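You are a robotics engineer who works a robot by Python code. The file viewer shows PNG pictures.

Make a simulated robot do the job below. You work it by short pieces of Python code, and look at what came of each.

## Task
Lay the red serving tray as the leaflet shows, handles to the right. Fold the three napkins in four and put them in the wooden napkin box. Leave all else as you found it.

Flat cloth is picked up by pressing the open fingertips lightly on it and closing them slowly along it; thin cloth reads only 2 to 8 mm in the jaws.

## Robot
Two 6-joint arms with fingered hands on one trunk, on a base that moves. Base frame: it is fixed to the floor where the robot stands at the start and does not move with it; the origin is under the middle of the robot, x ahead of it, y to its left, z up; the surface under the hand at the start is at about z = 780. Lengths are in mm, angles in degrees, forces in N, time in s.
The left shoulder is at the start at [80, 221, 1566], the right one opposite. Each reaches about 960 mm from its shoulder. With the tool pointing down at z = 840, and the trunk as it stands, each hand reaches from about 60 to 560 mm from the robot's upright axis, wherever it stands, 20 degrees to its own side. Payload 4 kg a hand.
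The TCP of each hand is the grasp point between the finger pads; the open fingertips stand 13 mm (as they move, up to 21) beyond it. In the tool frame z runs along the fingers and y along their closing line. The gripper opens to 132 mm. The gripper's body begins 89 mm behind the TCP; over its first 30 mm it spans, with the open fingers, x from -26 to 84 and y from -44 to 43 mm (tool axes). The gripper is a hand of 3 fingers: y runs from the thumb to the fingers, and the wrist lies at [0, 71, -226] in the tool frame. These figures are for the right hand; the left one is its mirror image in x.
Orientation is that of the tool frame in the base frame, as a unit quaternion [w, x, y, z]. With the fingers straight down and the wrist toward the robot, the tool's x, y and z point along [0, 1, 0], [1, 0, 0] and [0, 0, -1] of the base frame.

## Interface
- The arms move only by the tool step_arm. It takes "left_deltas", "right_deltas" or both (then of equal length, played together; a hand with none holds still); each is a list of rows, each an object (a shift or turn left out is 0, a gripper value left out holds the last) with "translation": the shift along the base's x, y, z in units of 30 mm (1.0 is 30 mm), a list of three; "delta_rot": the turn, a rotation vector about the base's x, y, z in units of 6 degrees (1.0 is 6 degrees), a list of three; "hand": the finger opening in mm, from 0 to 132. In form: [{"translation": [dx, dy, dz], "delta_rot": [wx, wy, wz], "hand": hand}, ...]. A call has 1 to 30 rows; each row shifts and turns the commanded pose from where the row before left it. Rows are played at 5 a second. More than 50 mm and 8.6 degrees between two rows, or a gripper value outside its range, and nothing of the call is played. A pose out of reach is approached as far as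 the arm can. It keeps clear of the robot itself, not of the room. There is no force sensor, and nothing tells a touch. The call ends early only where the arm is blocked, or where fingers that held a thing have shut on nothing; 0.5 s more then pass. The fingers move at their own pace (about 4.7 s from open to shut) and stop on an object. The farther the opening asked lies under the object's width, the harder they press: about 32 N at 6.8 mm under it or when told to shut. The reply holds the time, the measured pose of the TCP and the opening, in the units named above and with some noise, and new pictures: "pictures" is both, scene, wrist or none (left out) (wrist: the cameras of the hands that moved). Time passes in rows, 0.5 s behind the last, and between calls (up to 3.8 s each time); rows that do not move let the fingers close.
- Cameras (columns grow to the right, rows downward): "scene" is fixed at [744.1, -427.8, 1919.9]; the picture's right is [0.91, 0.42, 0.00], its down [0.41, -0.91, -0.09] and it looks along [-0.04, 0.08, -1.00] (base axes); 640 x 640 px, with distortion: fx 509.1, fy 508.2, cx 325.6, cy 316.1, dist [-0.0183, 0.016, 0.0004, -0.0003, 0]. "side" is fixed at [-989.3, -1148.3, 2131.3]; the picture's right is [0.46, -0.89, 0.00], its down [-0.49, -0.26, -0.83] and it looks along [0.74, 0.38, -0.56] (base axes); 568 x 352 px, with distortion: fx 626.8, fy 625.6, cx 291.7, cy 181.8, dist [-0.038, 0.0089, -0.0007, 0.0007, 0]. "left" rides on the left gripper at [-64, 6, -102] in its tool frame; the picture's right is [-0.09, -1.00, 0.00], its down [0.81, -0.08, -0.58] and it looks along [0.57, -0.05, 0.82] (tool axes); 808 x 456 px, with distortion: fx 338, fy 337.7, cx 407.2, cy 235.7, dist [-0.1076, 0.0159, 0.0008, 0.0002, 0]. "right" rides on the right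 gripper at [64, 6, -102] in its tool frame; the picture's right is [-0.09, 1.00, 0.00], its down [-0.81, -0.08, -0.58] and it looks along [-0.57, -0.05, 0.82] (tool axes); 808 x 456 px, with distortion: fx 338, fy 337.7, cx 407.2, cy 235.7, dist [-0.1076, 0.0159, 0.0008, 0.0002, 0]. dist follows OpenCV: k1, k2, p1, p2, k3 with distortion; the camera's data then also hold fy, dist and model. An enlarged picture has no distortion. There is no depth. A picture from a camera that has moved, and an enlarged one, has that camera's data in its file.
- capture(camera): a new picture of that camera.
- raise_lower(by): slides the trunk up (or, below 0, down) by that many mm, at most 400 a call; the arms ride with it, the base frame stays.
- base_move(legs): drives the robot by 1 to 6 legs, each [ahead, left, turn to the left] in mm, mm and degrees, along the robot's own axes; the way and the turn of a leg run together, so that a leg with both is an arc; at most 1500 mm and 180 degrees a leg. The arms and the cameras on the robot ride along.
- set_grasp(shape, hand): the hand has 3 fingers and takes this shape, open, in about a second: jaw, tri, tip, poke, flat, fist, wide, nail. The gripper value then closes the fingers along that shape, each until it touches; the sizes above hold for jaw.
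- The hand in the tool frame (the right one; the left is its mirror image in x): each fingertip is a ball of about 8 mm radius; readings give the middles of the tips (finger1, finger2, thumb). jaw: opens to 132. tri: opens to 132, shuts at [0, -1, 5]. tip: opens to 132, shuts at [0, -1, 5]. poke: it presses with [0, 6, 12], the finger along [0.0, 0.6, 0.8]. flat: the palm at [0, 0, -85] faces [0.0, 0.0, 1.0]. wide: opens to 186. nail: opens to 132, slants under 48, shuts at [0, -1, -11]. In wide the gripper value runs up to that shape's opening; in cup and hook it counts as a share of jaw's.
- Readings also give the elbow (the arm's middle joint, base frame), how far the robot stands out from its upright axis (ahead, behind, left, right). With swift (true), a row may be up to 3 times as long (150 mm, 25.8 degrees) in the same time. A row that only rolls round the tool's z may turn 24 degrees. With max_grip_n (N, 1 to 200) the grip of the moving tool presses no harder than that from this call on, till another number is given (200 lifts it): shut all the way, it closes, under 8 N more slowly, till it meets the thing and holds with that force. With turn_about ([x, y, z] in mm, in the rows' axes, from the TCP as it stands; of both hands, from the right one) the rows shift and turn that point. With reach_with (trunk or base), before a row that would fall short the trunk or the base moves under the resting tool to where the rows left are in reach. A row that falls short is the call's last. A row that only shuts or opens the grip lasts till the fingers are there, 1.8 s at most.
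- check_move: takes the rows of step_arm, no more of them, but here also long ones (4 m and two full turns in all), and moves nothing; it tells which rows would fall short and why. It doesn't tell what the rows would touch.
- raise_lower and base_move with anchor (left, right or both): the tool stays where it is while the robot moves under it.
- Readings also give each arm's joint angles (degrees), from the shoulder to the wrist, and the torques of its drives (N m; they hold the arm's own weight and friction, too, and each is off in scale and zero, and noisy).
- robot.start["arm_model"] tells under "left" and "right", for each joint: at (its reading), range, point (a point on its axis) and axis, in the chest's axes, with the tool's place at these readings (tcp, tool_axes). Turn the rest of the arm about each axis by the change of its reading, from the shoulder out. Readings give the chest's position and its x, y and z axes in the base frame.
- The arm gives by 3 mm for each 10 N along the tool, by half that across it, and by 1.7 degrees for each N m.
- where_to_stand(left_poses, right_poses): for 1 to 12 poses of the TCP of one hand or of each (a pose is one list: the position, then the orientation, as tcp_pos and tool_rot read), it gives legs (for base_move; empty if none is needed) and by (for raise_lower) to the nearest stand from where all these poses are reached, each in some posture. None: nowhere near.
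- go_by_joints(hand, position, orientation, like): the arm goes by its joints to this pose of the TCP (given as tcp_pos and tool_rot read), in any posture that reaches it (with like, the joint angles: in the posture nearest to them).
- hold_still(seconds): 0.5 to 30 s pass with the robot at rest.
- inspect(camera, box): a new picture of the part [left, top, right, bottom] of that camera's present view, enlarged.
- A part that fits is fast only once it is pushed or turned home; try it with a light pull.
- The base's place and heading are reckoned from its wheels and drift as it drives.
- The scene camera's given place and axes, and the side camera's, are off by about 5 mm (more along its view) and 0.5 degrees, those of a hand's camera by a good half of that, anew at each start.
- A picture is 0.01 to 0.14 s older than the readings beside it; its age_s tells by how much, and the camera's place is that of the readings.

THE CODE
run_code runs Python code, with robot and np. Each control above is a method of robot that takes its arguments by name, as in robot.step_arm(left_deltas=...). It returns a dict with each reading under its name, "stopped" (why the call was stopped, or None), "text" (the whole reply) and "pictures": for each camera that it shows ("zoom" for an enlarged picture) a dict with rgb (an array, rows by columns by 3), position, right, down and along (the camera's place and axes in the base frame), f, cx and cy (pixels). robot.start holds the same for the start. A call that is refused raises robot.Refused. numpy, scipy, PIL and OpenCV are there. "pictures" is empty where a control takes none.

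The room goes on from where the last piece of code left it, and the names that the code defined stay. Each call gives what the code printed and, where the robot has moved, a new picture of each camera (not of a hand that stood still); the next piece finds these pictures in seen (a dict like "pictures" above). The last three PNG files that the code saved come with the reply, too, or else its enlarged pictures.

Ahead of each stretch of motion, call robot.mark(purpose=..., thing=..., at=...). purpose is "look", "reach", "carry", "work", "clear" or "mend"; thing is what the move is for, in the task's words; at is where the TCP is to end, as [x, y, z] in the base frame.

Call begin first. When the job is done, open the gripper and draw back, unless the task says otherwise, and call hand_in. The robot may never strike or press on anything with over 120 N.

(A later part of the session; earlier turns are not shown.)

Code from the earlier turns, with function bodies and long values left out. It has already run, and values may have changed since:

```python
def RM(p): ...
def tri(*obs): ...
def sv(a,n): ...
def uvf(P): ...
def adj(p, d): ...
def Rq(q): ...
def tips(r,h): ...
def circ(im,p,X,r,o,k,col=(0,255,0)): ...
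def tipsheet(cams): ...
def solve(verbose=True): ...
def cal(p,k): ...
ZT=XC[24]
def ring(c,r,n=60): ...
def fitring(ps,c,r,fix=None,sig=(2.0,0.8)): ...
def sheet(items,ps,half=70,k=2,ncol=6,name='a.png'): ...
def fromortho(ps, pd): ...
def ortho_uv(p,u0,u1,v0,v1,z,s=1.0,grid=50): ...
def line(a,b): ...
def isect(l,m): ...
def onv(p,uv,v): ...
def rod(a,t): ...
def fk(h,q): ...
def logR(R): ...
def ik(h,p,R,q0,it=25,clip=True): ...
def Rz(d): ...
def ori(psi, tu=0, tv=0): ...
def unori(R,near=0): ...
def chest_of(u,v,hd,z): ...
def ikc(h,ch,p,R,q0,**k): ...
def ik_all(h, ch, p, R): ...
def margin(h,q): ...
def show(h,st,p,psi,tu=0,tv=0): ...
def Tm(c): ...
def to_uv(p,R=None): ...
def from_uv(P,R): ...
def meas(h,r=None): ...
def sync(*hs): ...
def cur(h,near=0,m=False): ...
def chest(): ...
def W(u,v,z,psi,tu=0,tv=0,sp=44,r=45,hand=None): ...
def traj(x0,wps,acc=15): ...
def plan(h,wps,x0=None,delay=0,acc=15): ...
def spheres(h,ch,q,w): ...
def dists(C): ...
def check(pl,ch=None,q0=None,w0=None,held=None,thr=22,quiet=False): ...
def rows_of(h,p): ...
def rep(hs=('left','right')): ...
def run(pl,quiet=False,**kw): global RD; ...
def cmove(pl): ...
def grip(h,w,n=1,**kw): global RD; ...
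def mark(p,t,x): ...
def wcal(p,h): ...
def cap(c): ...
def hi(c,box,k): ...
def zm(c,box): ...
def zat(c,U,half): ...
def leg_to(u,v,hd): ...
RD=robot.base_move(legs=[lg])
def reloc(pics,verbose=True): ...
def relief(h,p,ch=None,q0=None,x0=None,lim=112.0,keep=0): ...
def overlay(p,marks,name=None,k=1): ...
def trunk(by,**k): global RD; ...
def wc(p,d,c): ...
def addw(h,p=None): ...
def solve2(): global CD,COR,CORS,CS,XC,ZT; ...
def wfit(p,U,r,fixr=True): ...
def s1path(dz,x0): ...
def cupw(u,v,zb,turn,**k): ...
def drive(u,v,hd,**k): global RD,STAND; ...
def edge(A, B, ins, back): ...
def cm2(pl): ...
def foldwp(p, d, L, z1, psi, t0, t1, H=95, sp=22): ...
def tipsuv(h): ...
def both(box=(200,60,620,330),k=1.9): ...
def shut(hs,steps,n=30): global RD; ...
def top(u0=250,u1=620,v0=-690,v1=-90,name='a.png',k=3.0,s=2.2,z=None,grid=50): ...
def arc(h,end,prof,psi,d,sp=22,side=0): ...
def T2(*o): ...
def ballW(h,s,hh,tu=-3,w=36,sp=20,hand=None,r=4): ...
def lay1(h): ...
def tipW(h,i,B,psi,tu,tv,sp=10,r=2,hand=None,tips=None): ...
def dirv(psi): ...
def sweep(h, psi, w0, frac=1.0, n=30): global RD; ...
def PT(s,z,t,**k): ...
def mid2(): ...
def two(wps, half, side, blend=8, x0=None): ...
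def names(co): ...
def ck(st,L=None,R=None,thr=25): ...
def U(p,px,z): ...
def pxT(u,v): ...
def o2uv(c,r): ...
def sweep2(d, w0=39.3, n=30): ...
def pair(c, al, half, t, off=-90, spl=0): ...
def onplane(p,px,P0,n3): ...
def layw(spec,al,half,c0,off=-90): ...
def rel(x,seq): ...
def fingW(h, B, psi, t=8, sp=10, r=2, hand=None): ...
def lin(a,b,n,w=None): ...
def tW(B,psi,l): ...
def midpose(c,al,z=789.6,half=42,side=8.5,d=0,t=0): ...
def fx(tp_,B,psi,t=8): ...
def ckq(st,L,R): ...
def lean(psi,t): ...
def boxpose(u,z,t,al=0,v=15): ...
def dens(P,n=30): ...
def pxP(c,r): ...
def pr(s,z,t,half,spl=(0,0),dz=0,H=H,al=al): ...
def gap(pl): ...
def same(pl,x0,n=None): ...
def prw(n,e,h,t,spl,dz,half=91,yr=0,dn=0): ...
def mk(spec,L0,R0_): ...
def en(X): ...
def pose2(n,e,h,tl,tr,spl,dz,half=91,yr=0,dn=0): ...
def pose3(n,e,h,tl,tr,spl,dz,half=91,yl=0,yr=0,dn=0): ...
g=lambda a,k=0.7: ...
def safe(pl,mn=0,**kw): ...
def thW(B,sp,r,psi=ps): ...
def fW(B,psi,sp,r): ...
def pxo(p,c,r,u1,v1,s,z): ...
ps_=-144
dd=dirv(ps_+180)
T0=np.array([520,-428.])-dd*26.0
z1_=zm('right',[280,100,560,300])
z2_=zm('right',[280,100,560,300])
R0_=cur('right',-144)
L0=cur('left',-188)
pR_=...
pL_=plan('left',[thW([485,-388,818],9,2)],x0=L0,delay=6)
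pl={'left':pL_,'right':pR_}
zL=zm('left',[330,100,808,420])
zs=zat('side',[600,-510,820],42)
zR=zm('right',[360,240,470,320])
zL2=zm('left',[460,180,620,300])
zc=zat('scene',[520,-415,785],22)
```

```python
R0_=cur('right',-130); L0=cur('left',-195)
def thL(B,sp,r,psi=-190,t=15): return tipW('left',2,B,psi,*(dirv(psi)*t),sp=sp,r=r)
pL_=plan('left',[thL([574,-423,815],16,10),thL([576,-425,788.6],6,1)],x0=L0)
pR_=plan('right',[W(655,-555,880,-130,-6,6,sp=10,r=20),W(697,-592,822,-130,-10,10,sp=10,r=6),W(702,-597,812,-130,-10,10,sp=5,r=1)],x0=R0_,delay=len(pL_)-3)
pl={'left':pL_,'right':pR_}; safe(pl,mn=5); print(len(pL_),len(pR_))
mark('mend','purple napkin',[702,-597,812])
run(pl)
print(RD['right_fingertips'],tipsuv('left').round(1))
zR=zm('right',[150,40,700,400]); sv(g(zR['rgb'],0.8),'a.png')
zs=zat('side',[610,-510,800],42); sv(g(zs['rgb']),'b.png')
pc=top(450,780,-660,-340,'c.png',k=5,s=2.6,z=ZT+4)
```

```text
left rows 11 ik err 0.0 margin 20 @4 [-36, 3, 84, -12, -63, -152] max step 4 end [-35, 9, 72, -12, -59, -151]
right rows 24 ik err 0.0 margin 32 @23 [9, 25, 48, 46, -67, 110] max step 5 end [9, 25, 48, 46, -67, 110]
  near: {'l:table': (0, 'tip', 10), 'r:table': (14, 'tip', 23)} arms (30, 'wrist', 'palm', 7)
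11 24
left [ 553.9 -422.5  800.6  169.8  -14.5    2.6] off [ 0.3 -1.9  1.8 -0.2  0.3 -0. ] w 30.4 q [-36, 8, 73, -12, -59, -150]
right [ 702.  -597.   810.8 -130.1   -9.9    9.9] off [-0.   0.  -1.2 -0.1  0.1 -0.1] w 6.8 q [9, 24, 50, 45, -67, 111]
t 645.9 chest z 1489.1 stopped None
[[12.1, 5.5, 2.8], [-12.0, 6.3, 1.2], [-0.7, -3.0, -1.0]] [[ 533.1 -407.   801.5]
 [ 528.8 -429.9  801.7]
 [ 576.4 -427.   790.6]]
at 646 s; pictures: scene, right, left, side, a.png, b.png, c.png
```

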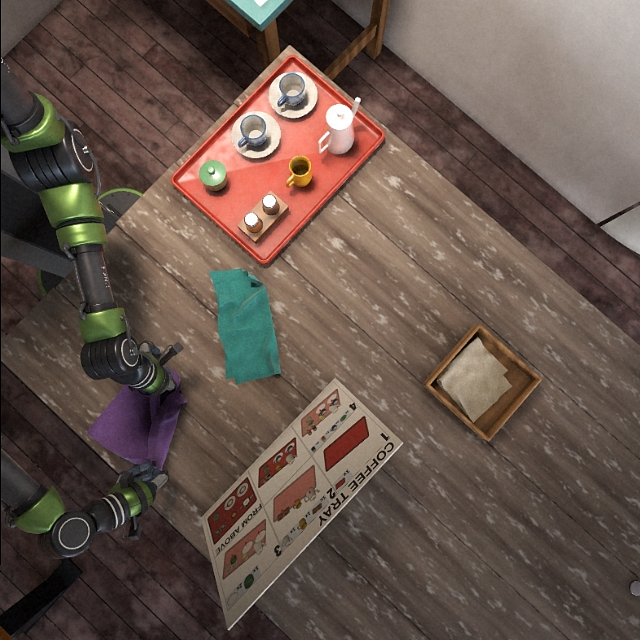

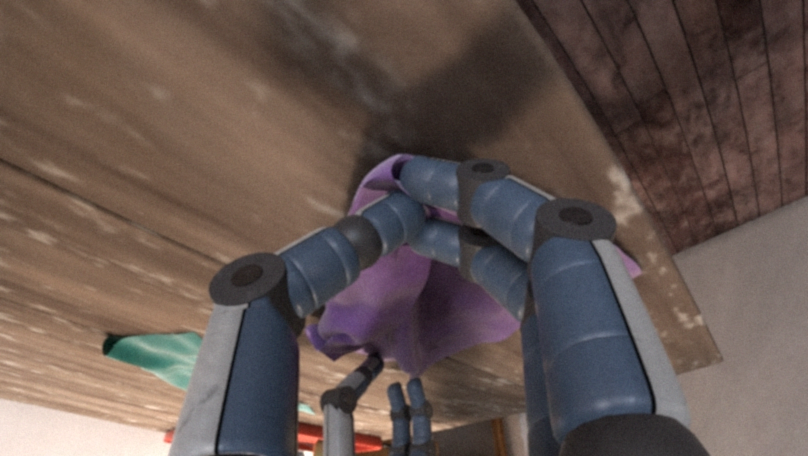

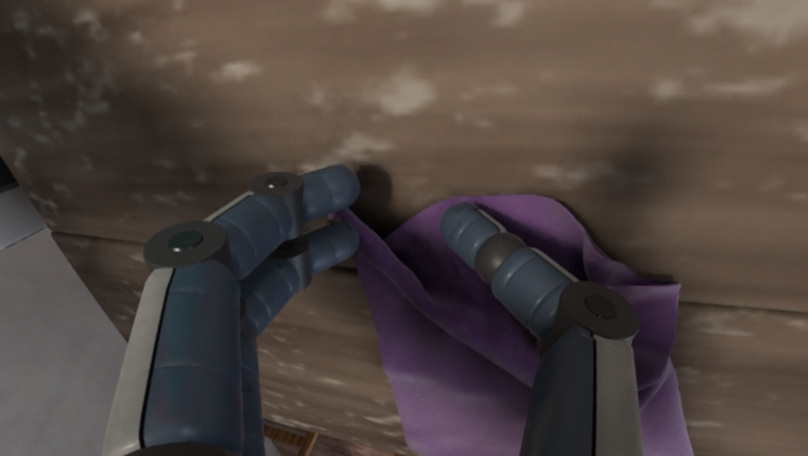

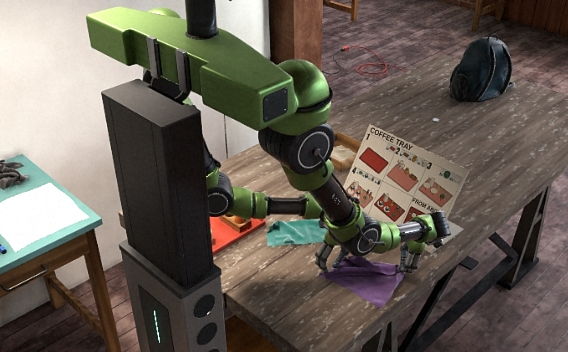

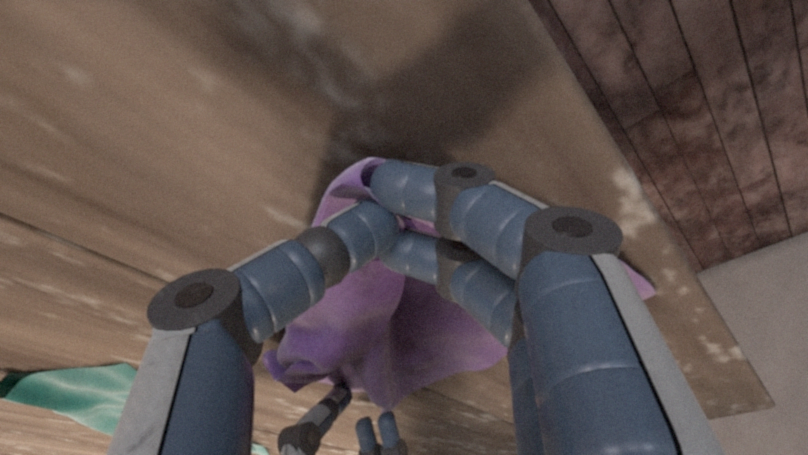

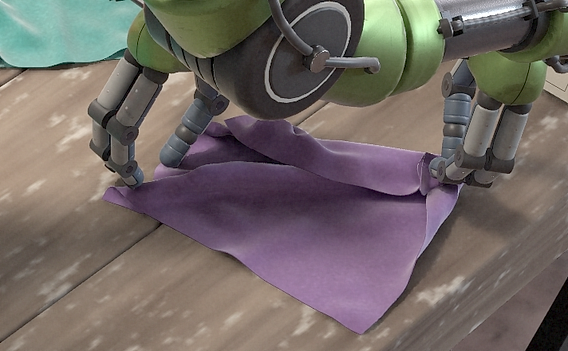

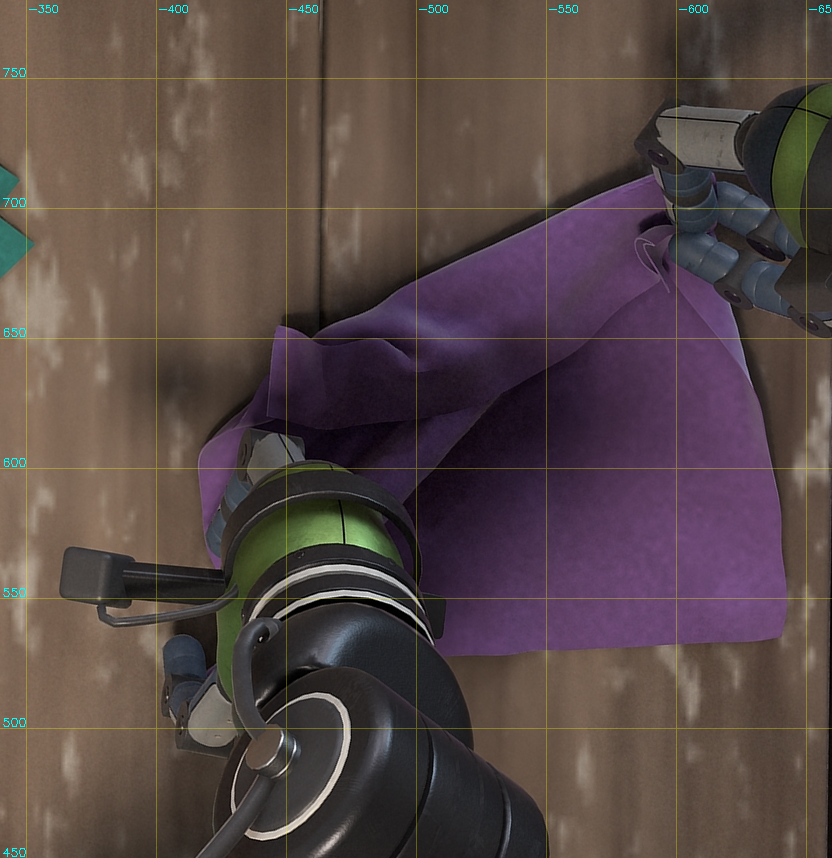

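```python
zs=zat('side',[625,-470,800],18); sv(g(zs['rgb']),'a.png')
zc=zat('scene',[630,-470,800],30); sv(g(zc['rgb'],0.55),'b.png')
zR=zm('right',[285,290,425,390]); sv(g(zR['rgb'],0.7),'c.png')
```

```text
at 646 s; pictures: a.png, b.png, c.png
```

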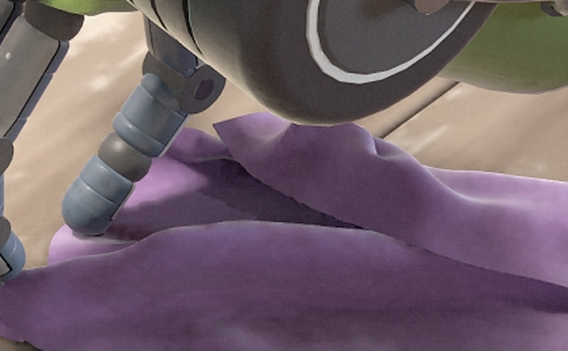

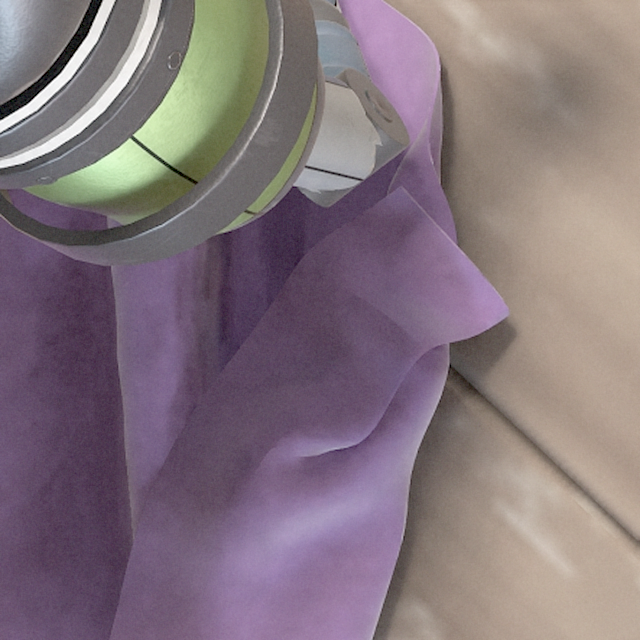

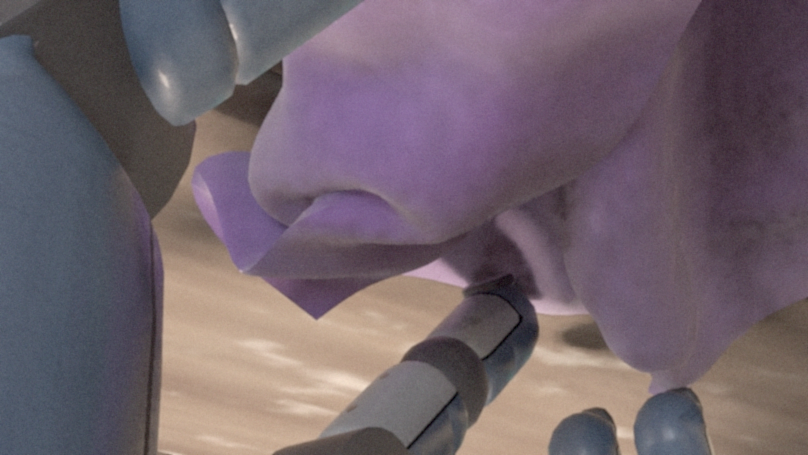

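```python
import inspect as _i
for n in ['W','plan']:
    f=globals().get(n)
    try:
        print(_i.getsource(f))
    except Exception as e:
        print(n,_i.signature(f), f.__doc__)
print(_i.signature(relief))
rep()
p=top(430,830,-700,-300,'a.png',k=4,s=2.4)
zc=zat('side',(620,-530,790),70); sv(g(zc['rgb']),'b.png')
zl=zm('left',(0,0,808,456)); zr=zm('right',(0,0,808,456)); sv(np.vstack([g(zl['rgb']),g(zr['rgb'])]),'c.png')
```

```text
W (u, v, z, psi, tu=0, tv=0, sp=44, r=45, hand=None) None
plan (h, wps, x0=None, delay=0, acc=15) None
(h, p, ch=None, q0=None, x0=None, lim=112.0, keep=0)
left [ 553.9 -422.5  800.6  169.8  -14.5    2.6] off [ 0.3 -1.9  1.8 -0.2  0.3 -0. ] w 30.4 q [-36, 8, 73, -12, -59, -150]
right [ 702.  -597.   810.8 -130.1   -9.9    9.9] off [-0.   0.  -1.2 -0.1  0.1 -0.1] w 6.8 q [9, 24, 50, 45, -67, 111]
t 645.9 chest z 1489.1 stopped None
at 646 s; pictures: a.png, b.png, c.png
```

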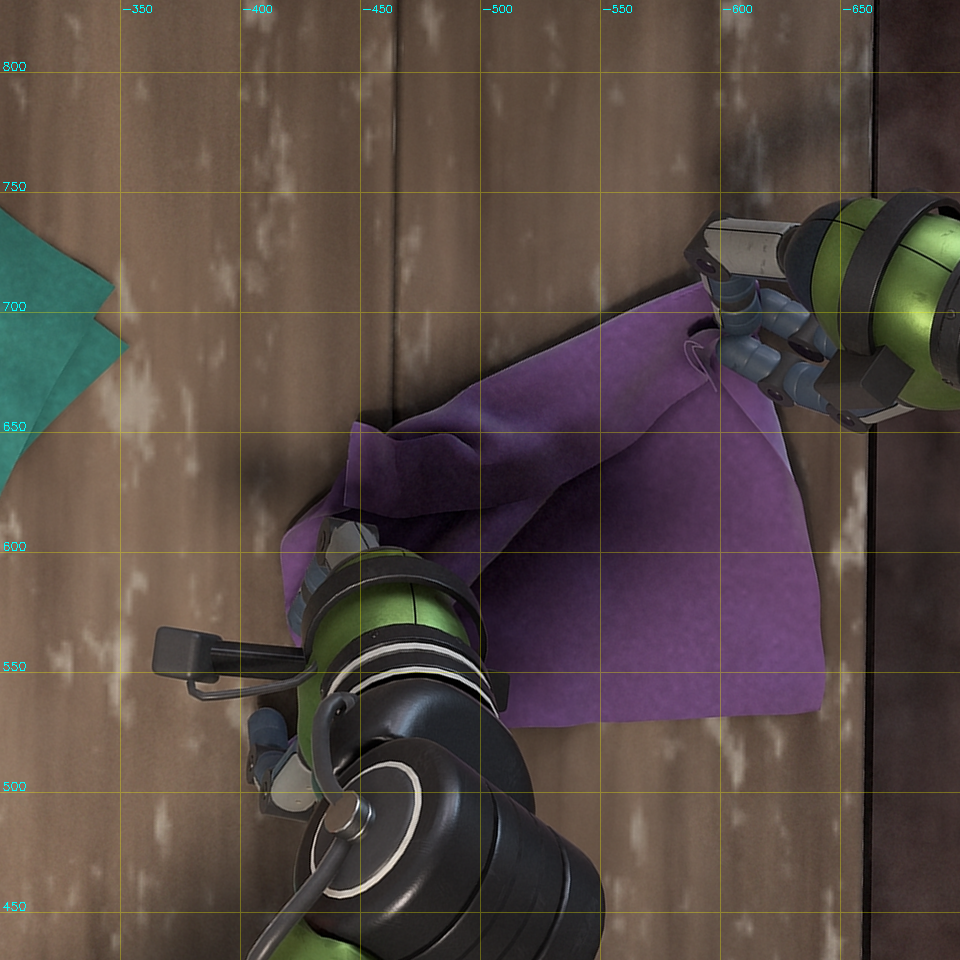

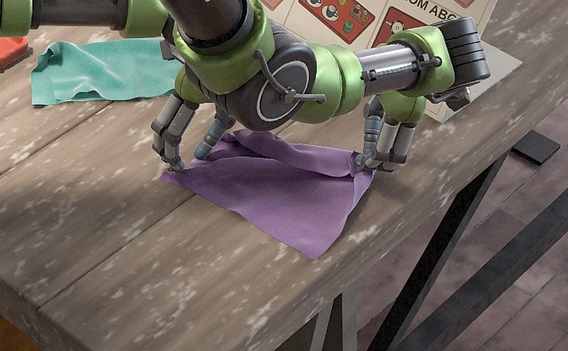

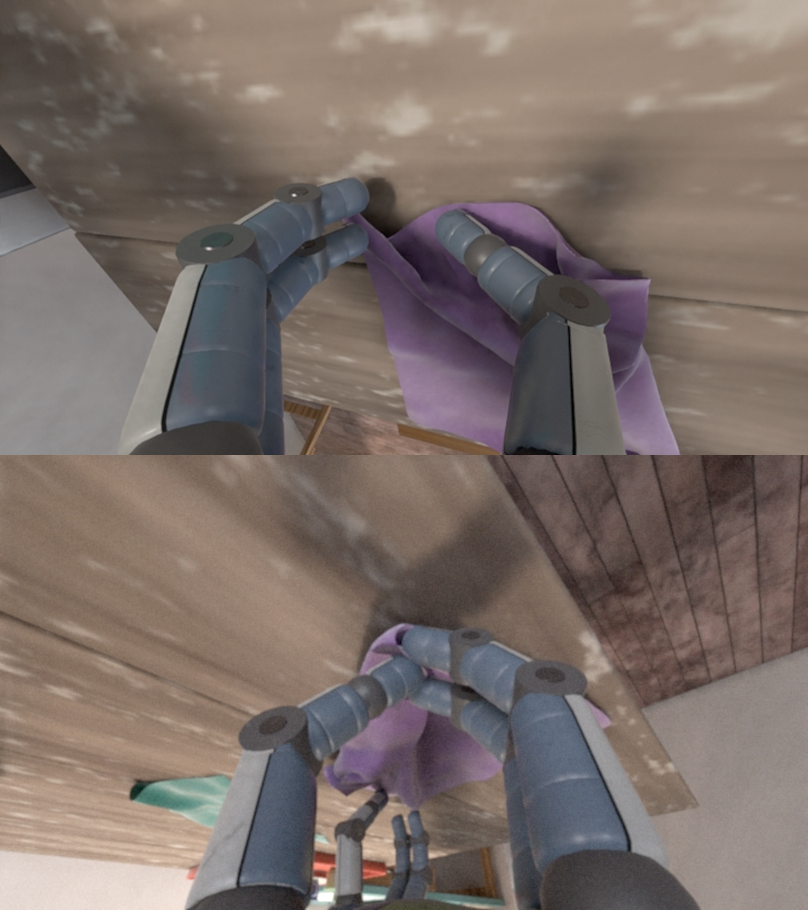

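```python
zs=zat('side',(625,-455,800),32); zc=zat('scene',(625,-465,800),32)
zR=zm('right',(300,260,480,380)); zL=zm('left',(430,170,730,420))
from PIL import Image
def fit(a,w): 
    return np.array(Image.fromarray(a).resize((w,int(a.shape[0]*w/a.shape[1])),Image.LANCZOS))
print([x['rgb'].shape for x in (zs,zc,zR,zL)])
sv(g(zs['rgb']),'a.png'); sv(g(zc['rgb'],0.6),'b.png'); sv(np.vstack([g(zR['rgb']),g(zL['rgb'])]),'c.png')
```

```text
[(351, 568, 3), (640, 640, 3), (455, 808, 3), (455, 808, 3)]
at 646 s; pictures: a.png, b.png, c.png
```

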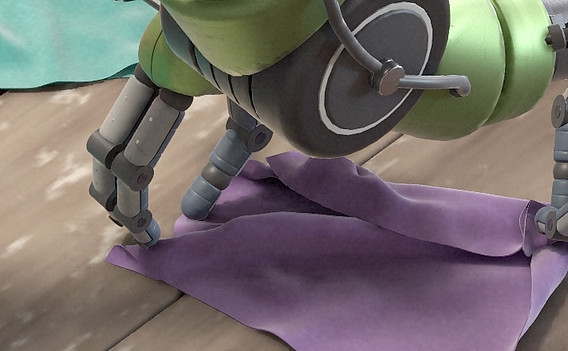

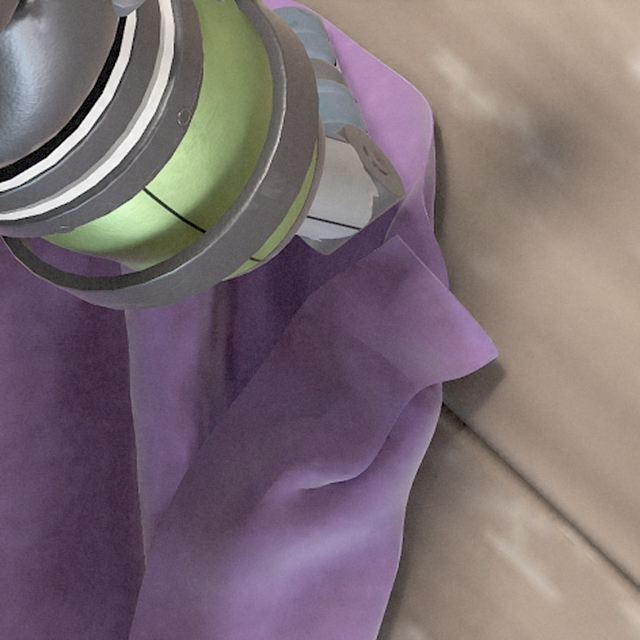

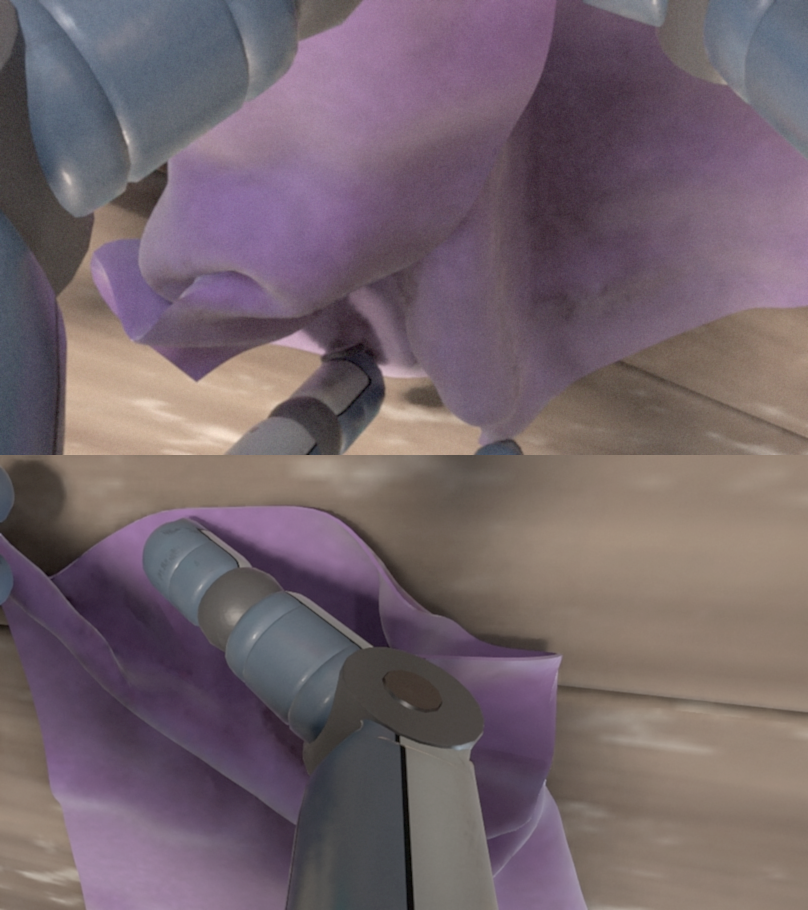

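```python
print('A',T2((zs,(267,158)),(zc,(400,236)),(zR,(198,380))), T2((zs,(267,158)),(zc,(400,236))))
print('fold end',T2((zc,(498,356)),(zL,(560,202))))
print('Dc tip', U(zs,(107,262),784), U(zs,(116,246),795))
print('pt', U(zc,(432,108),785), U(zL,(335,62),785))
print('edge pt',T2((zc,(140,585)),(zs,(365,218))))
print(tipsuv('left').round(1),tipsuv('right').round(1))
zB=zat('side',(690,-600,800),18); zB2=zat('scene',(690,-600,800),20); zB3=zm('right',(330,140,520,250))
sv(g(zB['rgb']),'a.png'); sv(g(zB2['rgb']),'b.png'); sv(g(zB3['rgb']),'c.png')
```

```text
A (array([ 623.9, -439. ,  805.5]), [0.6, 1.3, 1.4]) (array([ 624.8, -438.4,  805. ]), [0.4, 0.4])
fold end (array([ 656. , -446.2,  792.1]), [0.5, 0.5])
Dc tip [ 509.8 -416.6  784. ] [ 514.3 -419.2  795. ]
pt [ 606.9 -417.1  785. ] [ 608.  -419.4  785. ]
edge pt (array([ 628.3, -521.7,  808.3]), [9.5, 9.5])
[[ 533.1 -407.   801.5]
 [ 528.8 -429.9  801.7]
 [ 576.4 -427.   790.6]] [[ 707.  -608.2  805. ]
 [ 688.8 -594.1  812.4]
 [ 703.6 -594.4  812. ]]
at 646 s; pictures: a.png, b.png, c.png
```

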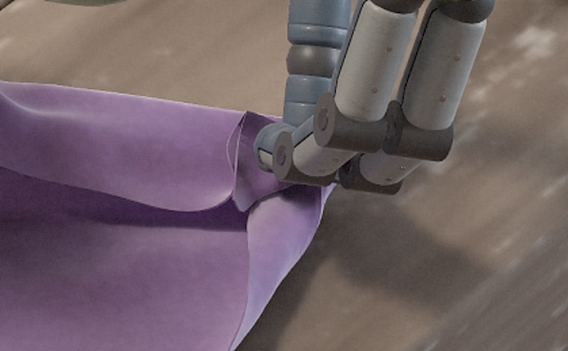

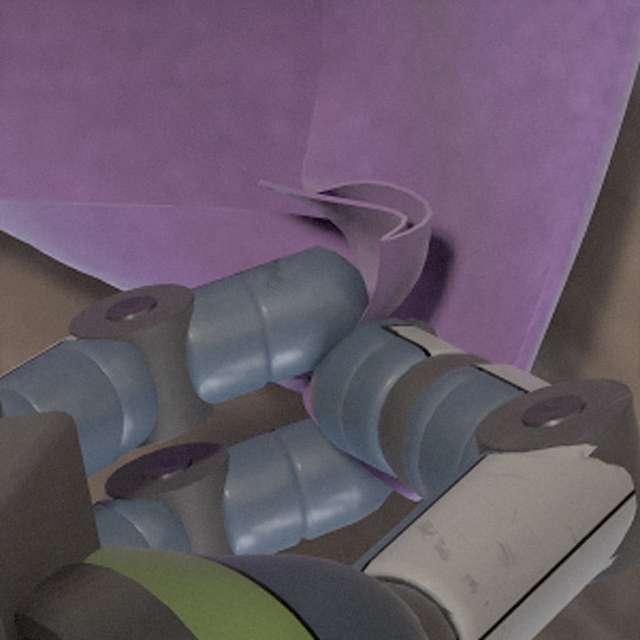

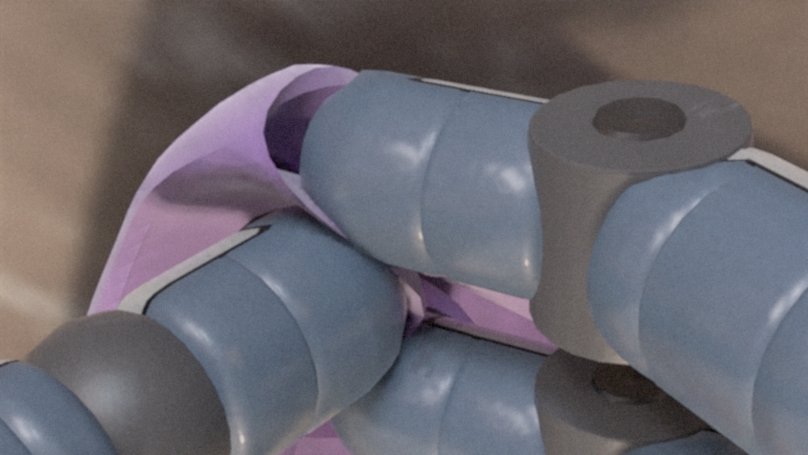

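```python
print(RD['left_fingertips'],RD['right_fingertips'])
def fingF(h,B,psi,t,sp=10,r=4,hand=None,tips=None):
    # finger tips' midpoint at B, tips pointing away from the fingers' side (thumb high)
    l=-dirv(psi)*t; tp=np.array(RD[h+'_fingertips'] if tips is None else tips)[:2].mean(0); P=np.array(B,float)-ori(psi,*l)@tp
    return W(*P,psi,*l,sp=sp,r=r,hand=hand)
x0=cur('left',-190)
wps=[W(560,-427,824,-189,-6,1,sp=16,r=10),fingF('left',(596,-457,804),-186,33,sp=24,r=6)]
pl={'left':plan('left',wps,x0=x0)}
print(len(pl['left'])); 
for x,w in pl['left']:
    T=x[:3]+np.array(RD['left_fingertips'])@ori(*x[3:]).T; print(x.round(0),T[:2].mean(0).round(0),T[2].round(0))
pl2={'left':plan('left',wps+[fingF('left',(606,-457,793),-186,35),fingF('left',(622,-457,792.5),-186,35)],x0=x0)}
check(pl2); cm2(pl2)
```

```text
[[-11.6, 22.7, 5.0], [11.7, 22.9, 4.9], [0.4, -24.7, 3.9]] [[12.1, 5.5, 2.8], [-12.0, 6.3, 1.2], [-0.7, -3.0, -1.0]]
14
[ 555. -422.  802. -190.  -13.    2.] [ 532. -418.  803.] [ 577. -426.  793.]
[ 557. -424.  810. -190.  -11.    2.] [ 534. -420.  810.] [ 580. -428.  802.]
[ 559. -426.  818. -189.   -8.    1.] [ 536. -422.  817.] [ 582. -430.  811.]
[ 561. -428.  823. -189.   -5.    1.] [ 539. -424.  820.] [ 585. -432.  817.]
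[ 567. -431.  824. -189.   -1.    0.] [ 544. -428.  819.] [ 591. -435.  819.]
[ 573. -435.  823. -188.    3.   -0.] [ 551. -431.  817.] [ 597. -439.  821.]
[ 579. -438.  823. -188.    8.   -1.] [ 557. -435.  815.] [ 603. -442.  822.]
[ 584. -442.  822. -188.   12.   -1.] [ 563. -439.  813.] [ 609. -445.  824.]
[ 590. -445.  822. -187.   16.   -2.] [ 570. -443.  811.] [ 615. -449.  825.]
[ 596. -449.  822. -187.   21.   -2.] [ 576. -446.  809.] [ 620. -452.  827.]
[ 602. -452.  821. -187.   25.   -3.] [ 583. -450.  807.] [ 625. -455.  828.]
[ 607. -456.  821. -186.   29.   -3.] [ 590. -454.  805.] [ 630. -459.  830.]
[ 611. -458.  821. -186.   32.   -3.] [ 594. -456.  804.] [ 634. -461.  830.]
[ 612. -459.  821. -186.   33.   -3.] [ 596. -457.  804.] [ 635. -461.  831.]
left rows 17 ik err 0.0 margin 22 @0 [-36, 8, 73, -13, -59, -150] max step 9 end [-46, 5, 63, -94, -38, -73]
  near: {'l:table': (2, 'tip', 16), 'r:table': (15, 'tip', 0)} arms (102, 'fing', 'fing', 16)
every row is in reach
left fingertips at the last pose, as now bent (base frame): [[471.0, -609.0, 792.0], [462.0, -631.0, 792.0], [501.0, -634.0, 820.0]]
at 646 s; pictures: scene, side
```

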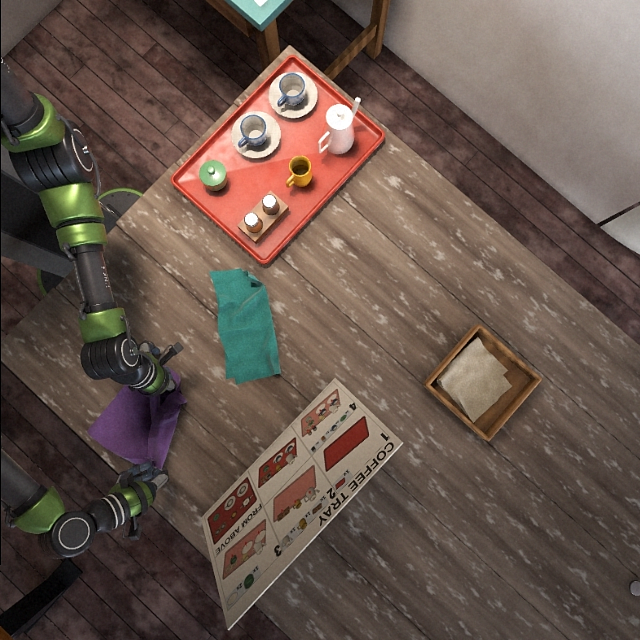

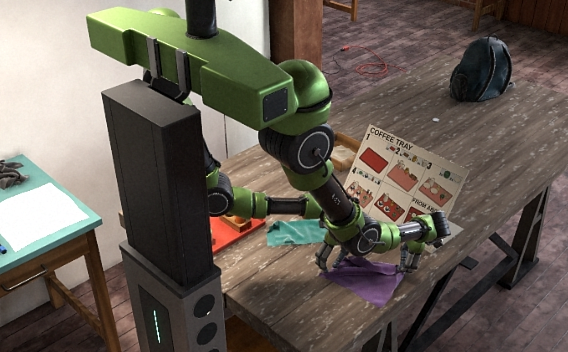

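```python
mark('reach','purple napkin',(612,-459,821))
run(pl)
zs=zat('side',(615,-460,800),32); zL=zm('left',(250,130,600,330)); zR=zm('right',(300,260,480,380))
sv(g(zs['rgb']),'a.png'); sv(np.vstack([g(zL['rgb']),g(zR['rgb'])]),'b.png'); p=top(470,760,-680,-370,'c.png',k=4,s=2.8)
print(tipsuv('left').round(1))
```

```text
left [ 613.  -460.   821.   174.    32.7   -3.5] off [ 0.7 -1.3  0.4  0.  -0.1 -0.1] w 30.1 q [-49, 1, 71, -85, -40, -82]
t 649.8 chest z 1489.1 stopped None
[[ 598.  -446.8  804.5]
 [ 595.3 -469.9  804.5]
 [ 635.7 -462.8  831.1]]
at 650 s; pictures: scene, left, side, a.png, b.png, c.png
```

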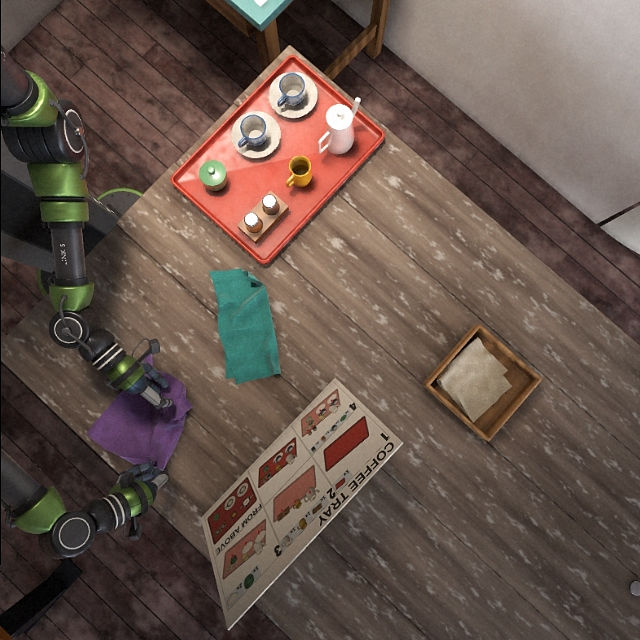

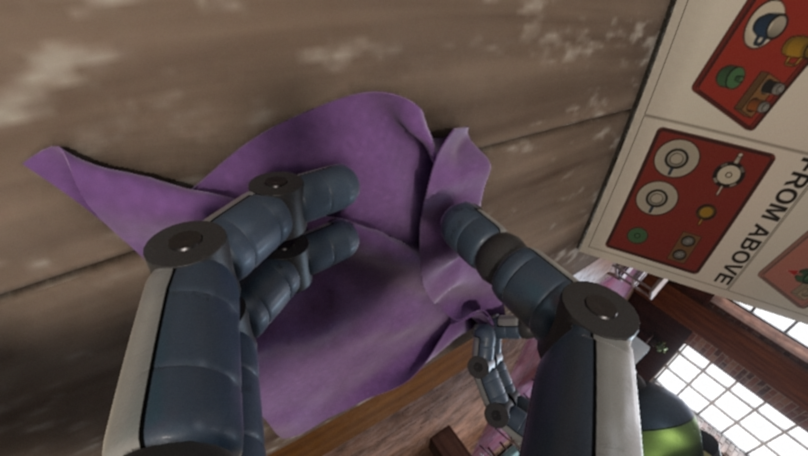

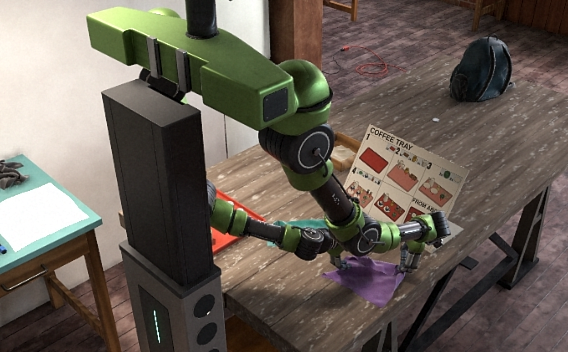

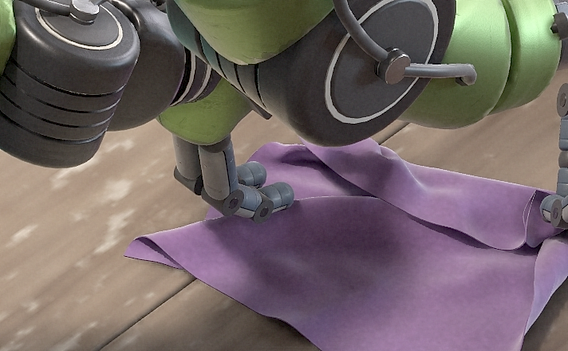

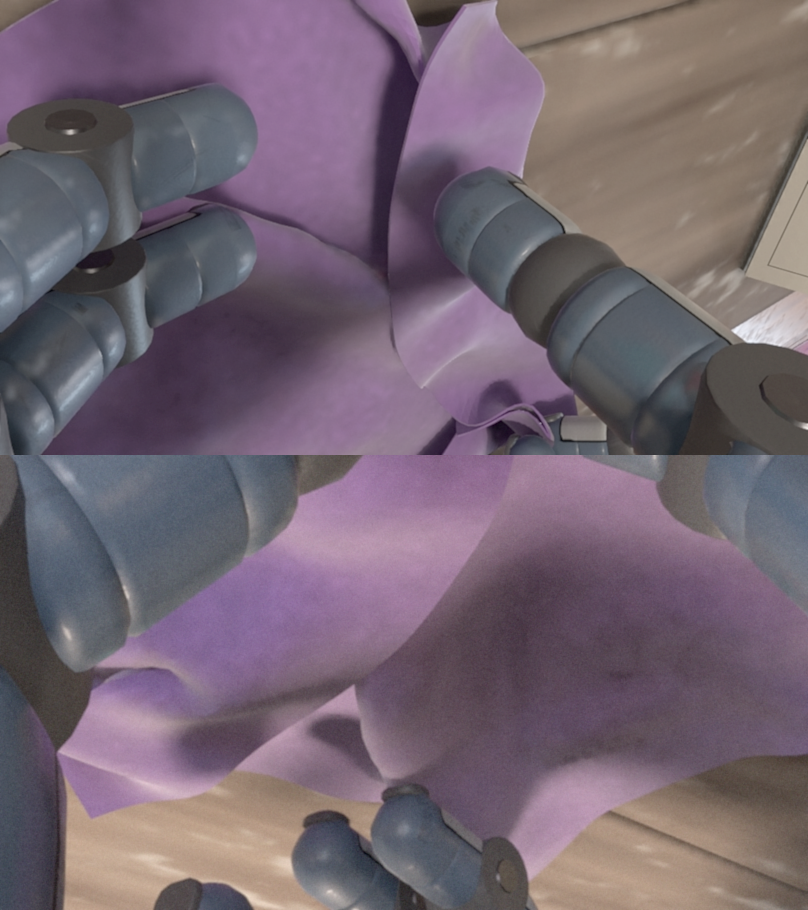

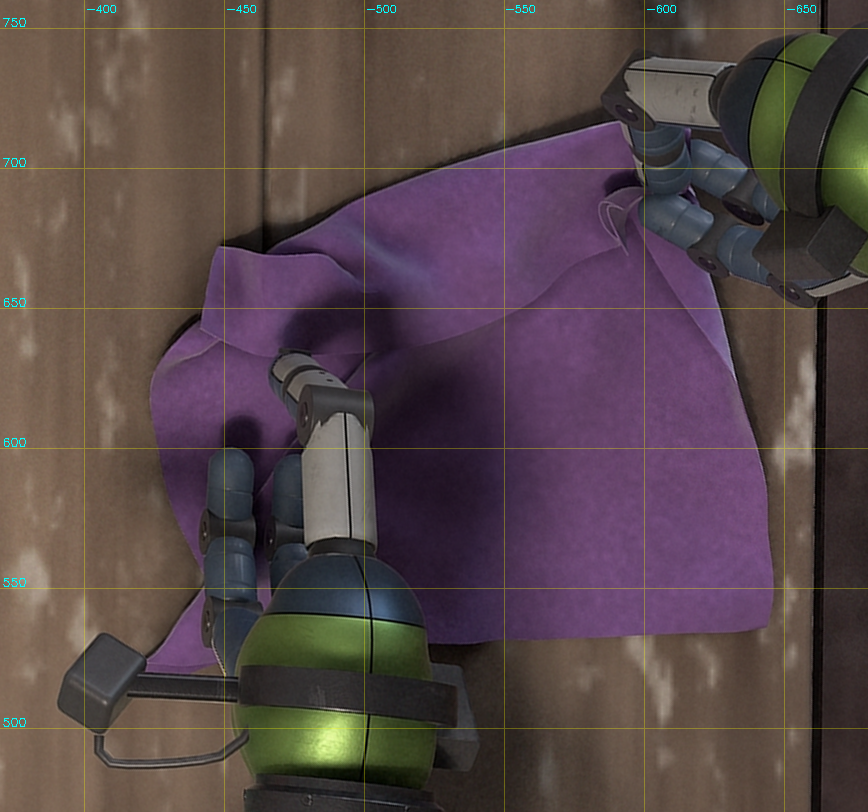

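```python
print('A',T2((zs,(302,140)),(zL,(468,3)),(zR,(92,361))))
zc=zat('scene',(645,-465,800),20); zL=zm('left',(380,100,540,260))
sv(g(zc['rgb']),'a.png'); sv(g(zL['rgb']),'b.png'); print(zL['rgb'].shape)
```

```text
A (array([ 647.5, -440.2,  804.4]), [5.5, 3.1, 3.8])
(455, 808, 3)
at 650 s; pictures: a.png, b.png
```

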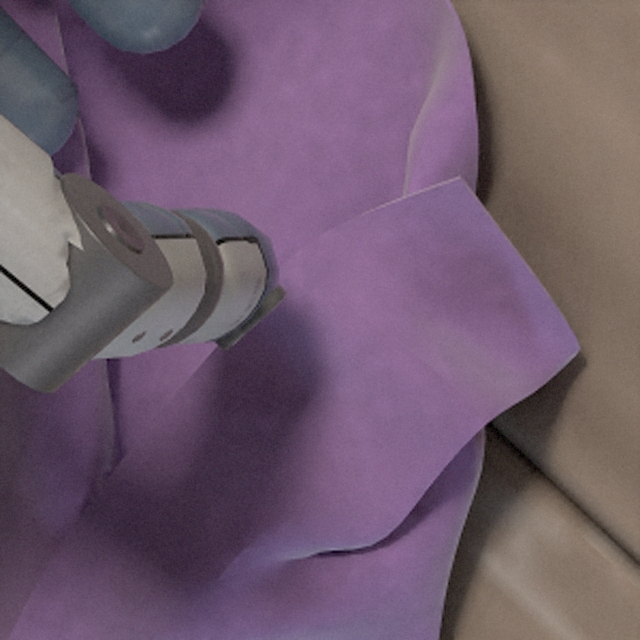

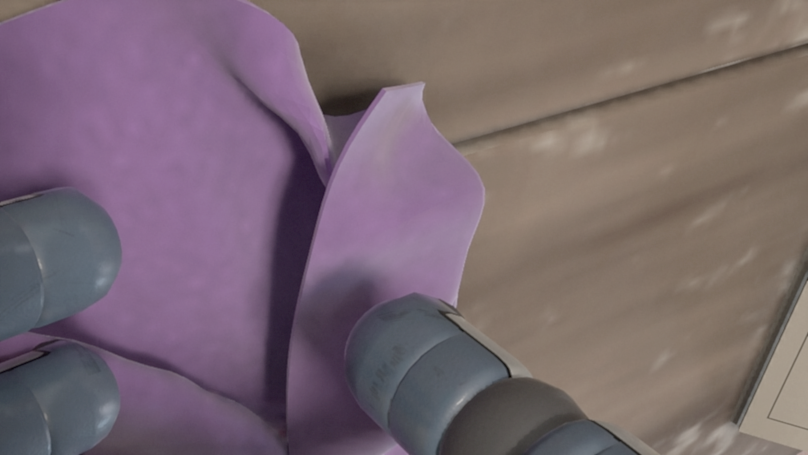

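```python
print('A',T2((zc,(461,177)),(zL,(383,88))))
print('fold end',T2((zc,(580,350)),(zL,(424,82))))
def match_curve(pa,px,pb,curve):
    best=None
    for q in dens(curve,20):
        X,e=tri((pa,px),(pb,q))
        if best is None or sum(e)<best[0]: best=(sum(e),uvf(X).round(1),q.round())
    return best
edgeL=[(383,88),(355,130),(335,170),(320,215),(303,270),(292,330),(287,400),(288,450)]
for px in [(400,199),(345,222),(290,255),(215,350),(165,410),(118,465)]: print(px,match_curve(zc,px,zL,edgeL))
ridgeL=[(225,62),(260,100),(295,135),(325,185)]
for px in [(440,70),(412,130),(408,190)]: print('ridge',px,match_curve(zc,px,zL,ridgeL))
pleatL=[(30,335),(90,348),(170,372),(235,400),(285,440)]
for px in [(85,160),(105,380),(115,450)]: print('pleat',px,match_curve(zc,px,zL,pleatL))
```

```text
A (array([ 647. , -436.5,  806.2]), [0.4, 0.4])
fold end (array([ 672.9, -447. ,  786.9]), [0.1, 0.1])
(400, 199) (0.2, array([ 642.6, -444.1,  805. ]), array([350., 140.]))
(345, 222) (0.2, array([ 639.1, -451.5,  805. ]), array([328., 192.]))
(290, 255) (0.0, array([ 636.4, -459.9,  804.9]), array([310., 248.]))
(215, 350) (0.0, array([ 636.9, -477.3,  800.7]), array([293., 327.]))
(165, 410) (0.0, array([ 637.2, -488.1,  799.8]), array([289., 376.]))
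(118, 465) (0.0, array([ 637.4, -498.1,  799.5]), array([287., 418.]))
ridge (440, 70) (4.4, array([ 631.4, -433. ,  789.3]), array([225.,  62.]))
ridge (412, 130) (0.0, array([ 634.8, -439.5,  789.8]), array([248.,  87.]))
ridge (408, 190) (0.0, array([ 640.3, -445.8,  791.2]), array([283., 123.]))
pleat (85, 160) (0.0, array([ 607.3, -467.9,  810.6]), array([162., 370.]))
pleat (105, 380) (0.0, array([ 622.7, -498.9,  769. ]), array([138., 362.]))
pleat (115, 450) (0.0, array([ 629.8, -506.2,  764.9]), array([162., 370.]))
at 650 s; pictures: none, as the robot has not moved
```

```python
x0=cur('left',-186)
wps=[fingF('left',(616,-464,797),-188,34,sp=12,r=4),fingF('left',(627,-466,792.4),-188,34,sp=8,r=3),fingF('left',(645,-467,792.4),-188,34,sp=7,r=1)]
pl={'left':plan('left',wps,x0=x0)}; safe(pl)
mark('reach','purple napkin',pl['left'][-1][0][:3]); run(pl)
zs=zat('side',(645,-465,800),24); zL=zm('left',(290,120,540,290)); zc=zat('scene',(645,-465,800),24)
sv(g(zs['rgb']),'a.png'); sv(g(zL['rgb']),'b.png'); sv(g(zc['rgb']),'c.png')
print(tipsuv('left').round(1))
```

```text
left rows 7 ik err 0.0 margin 43 @6 [-44, 9, 59, -95, -34, -73] max step 3 end [-44, 9, 59, -95, -34, -73]
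  near: {'l:table': (2, 'tip', 5), 'r:table': (15, 'tip', 0)} arms (79, 'fing', 'fing', 6)
left [ 660.9 -470.3  808.7  171.9   33.4   -5. ] off [-0.1 -1.1 -0.6 -0.1 -0.2 -0.3] w 30.1 q [-44, 8, 60, -94, -34, -74]
t 651.7 chest z 1489.1 stopped None
[[ 646.6 -456.6  791.9]
 [ 643.1 -479.6  791.9]
 [ 683.3 -473.8  819.2]]
at 652 s; pictures: scene, left, side, a.png, b.png, c.png
```

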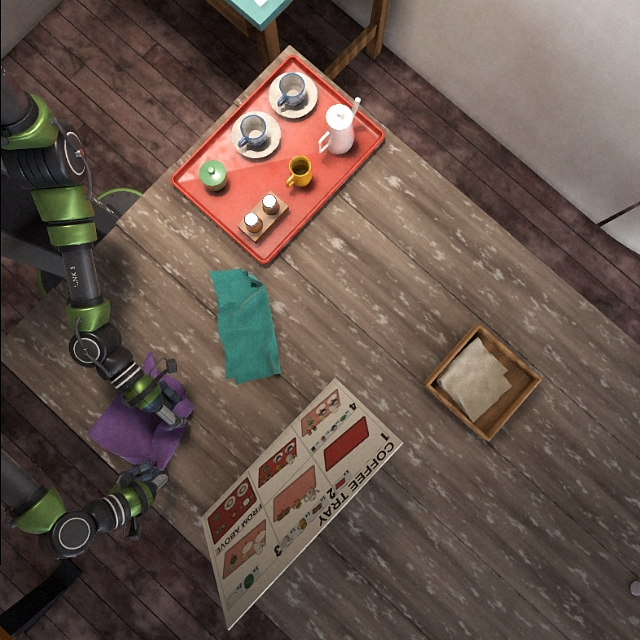

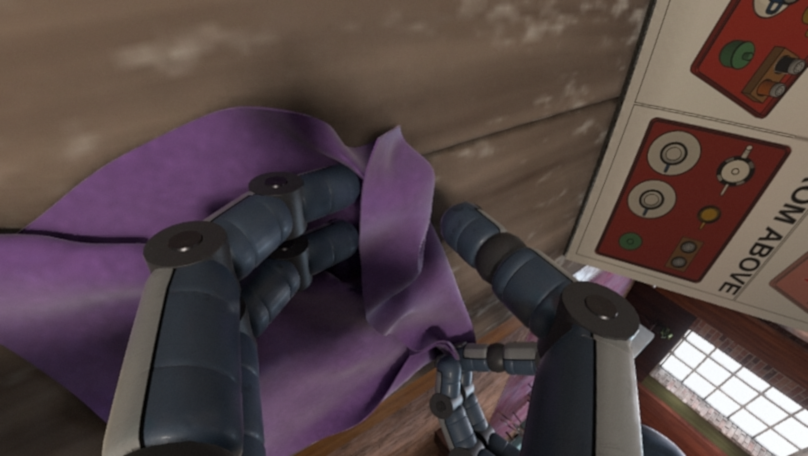

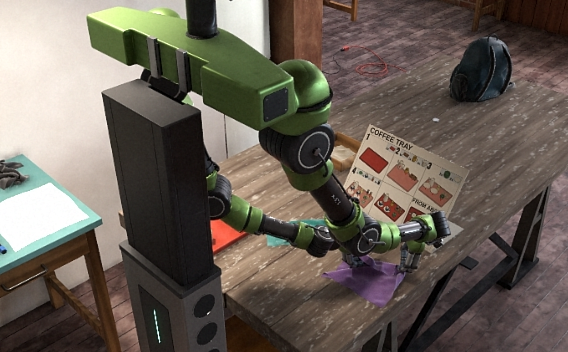

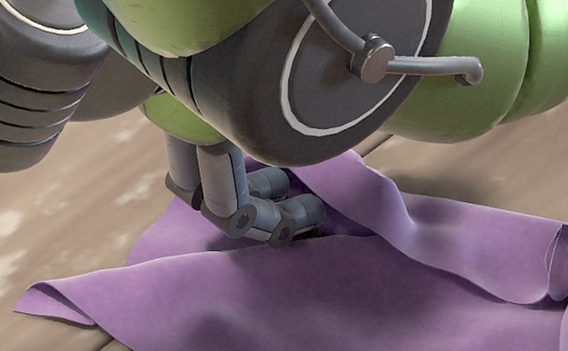

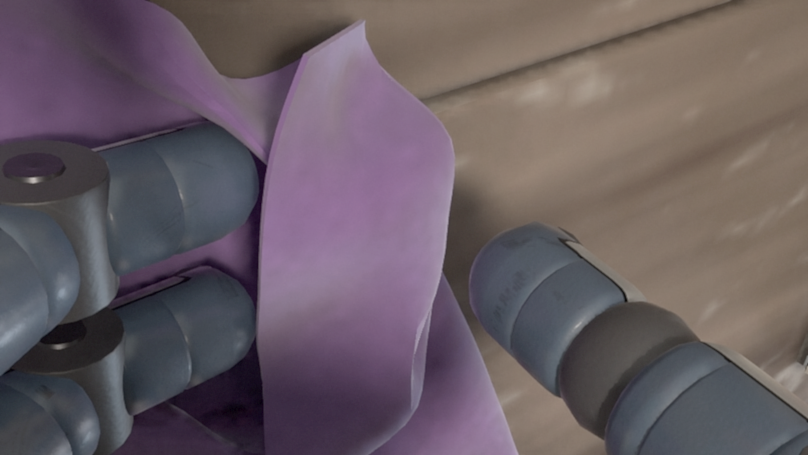

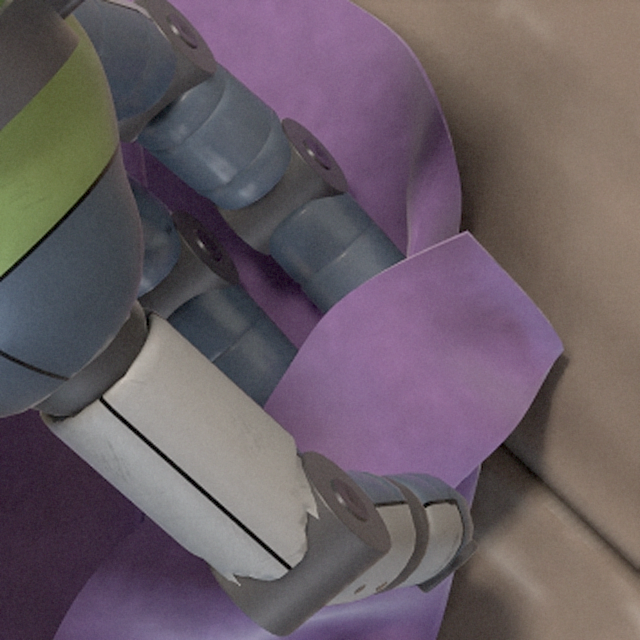

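```python
mark('reach','purple napkin',(660,-469,808))
x0=cur('left',-188); x1=x0+np.r_[-1.5,0.5,-1.5,0,0,0]
pl={'left':[(x0+(x1-x0)*min(1,(k+1)/3),w) for k,w in enumerate([25,20,15,0,0])]}
run(pl,max_grip_n=30); shut(['left'],[0])
zs=zat('side',(645,-465,800),24); zL=zm('left',(290,120,540,290)); zc=zat('scene',(650,-465,800),24)
sv(g(zs['rgb']),'a.png'); sv(g(zL['rgb']),'b.png'); sv(g(zc['rgb']),'c.png')
```

```text
left [ 659.9 -470.   808.2  171.9   33.5   -4.9] off [ 0.4 -1.3  0.4 -0.1 -0.1 -0.2] w 0.0 q [-44, 8, 60, -94, -34, -73]
t 654.8 chest z 1489.1 stopped None
[(0.0, [[-12.3, 3.2, 5.3], [11.9, 3.7, 6.0], [0.0, -5.4, 4.0]])] None
left [ 659.8 -470.1  808.1  171.9   33.5   -4.9] off [ 0.3 -1.4  0.3 -0.1 -0.1 -0.2] w 0.0 q [-44, 8, 60, -94, -34, -73]
t 655.1 chest z 1489.1 stopped None
at 655 s; pictures: scene, left, side, a.png, b.png, c.png
```

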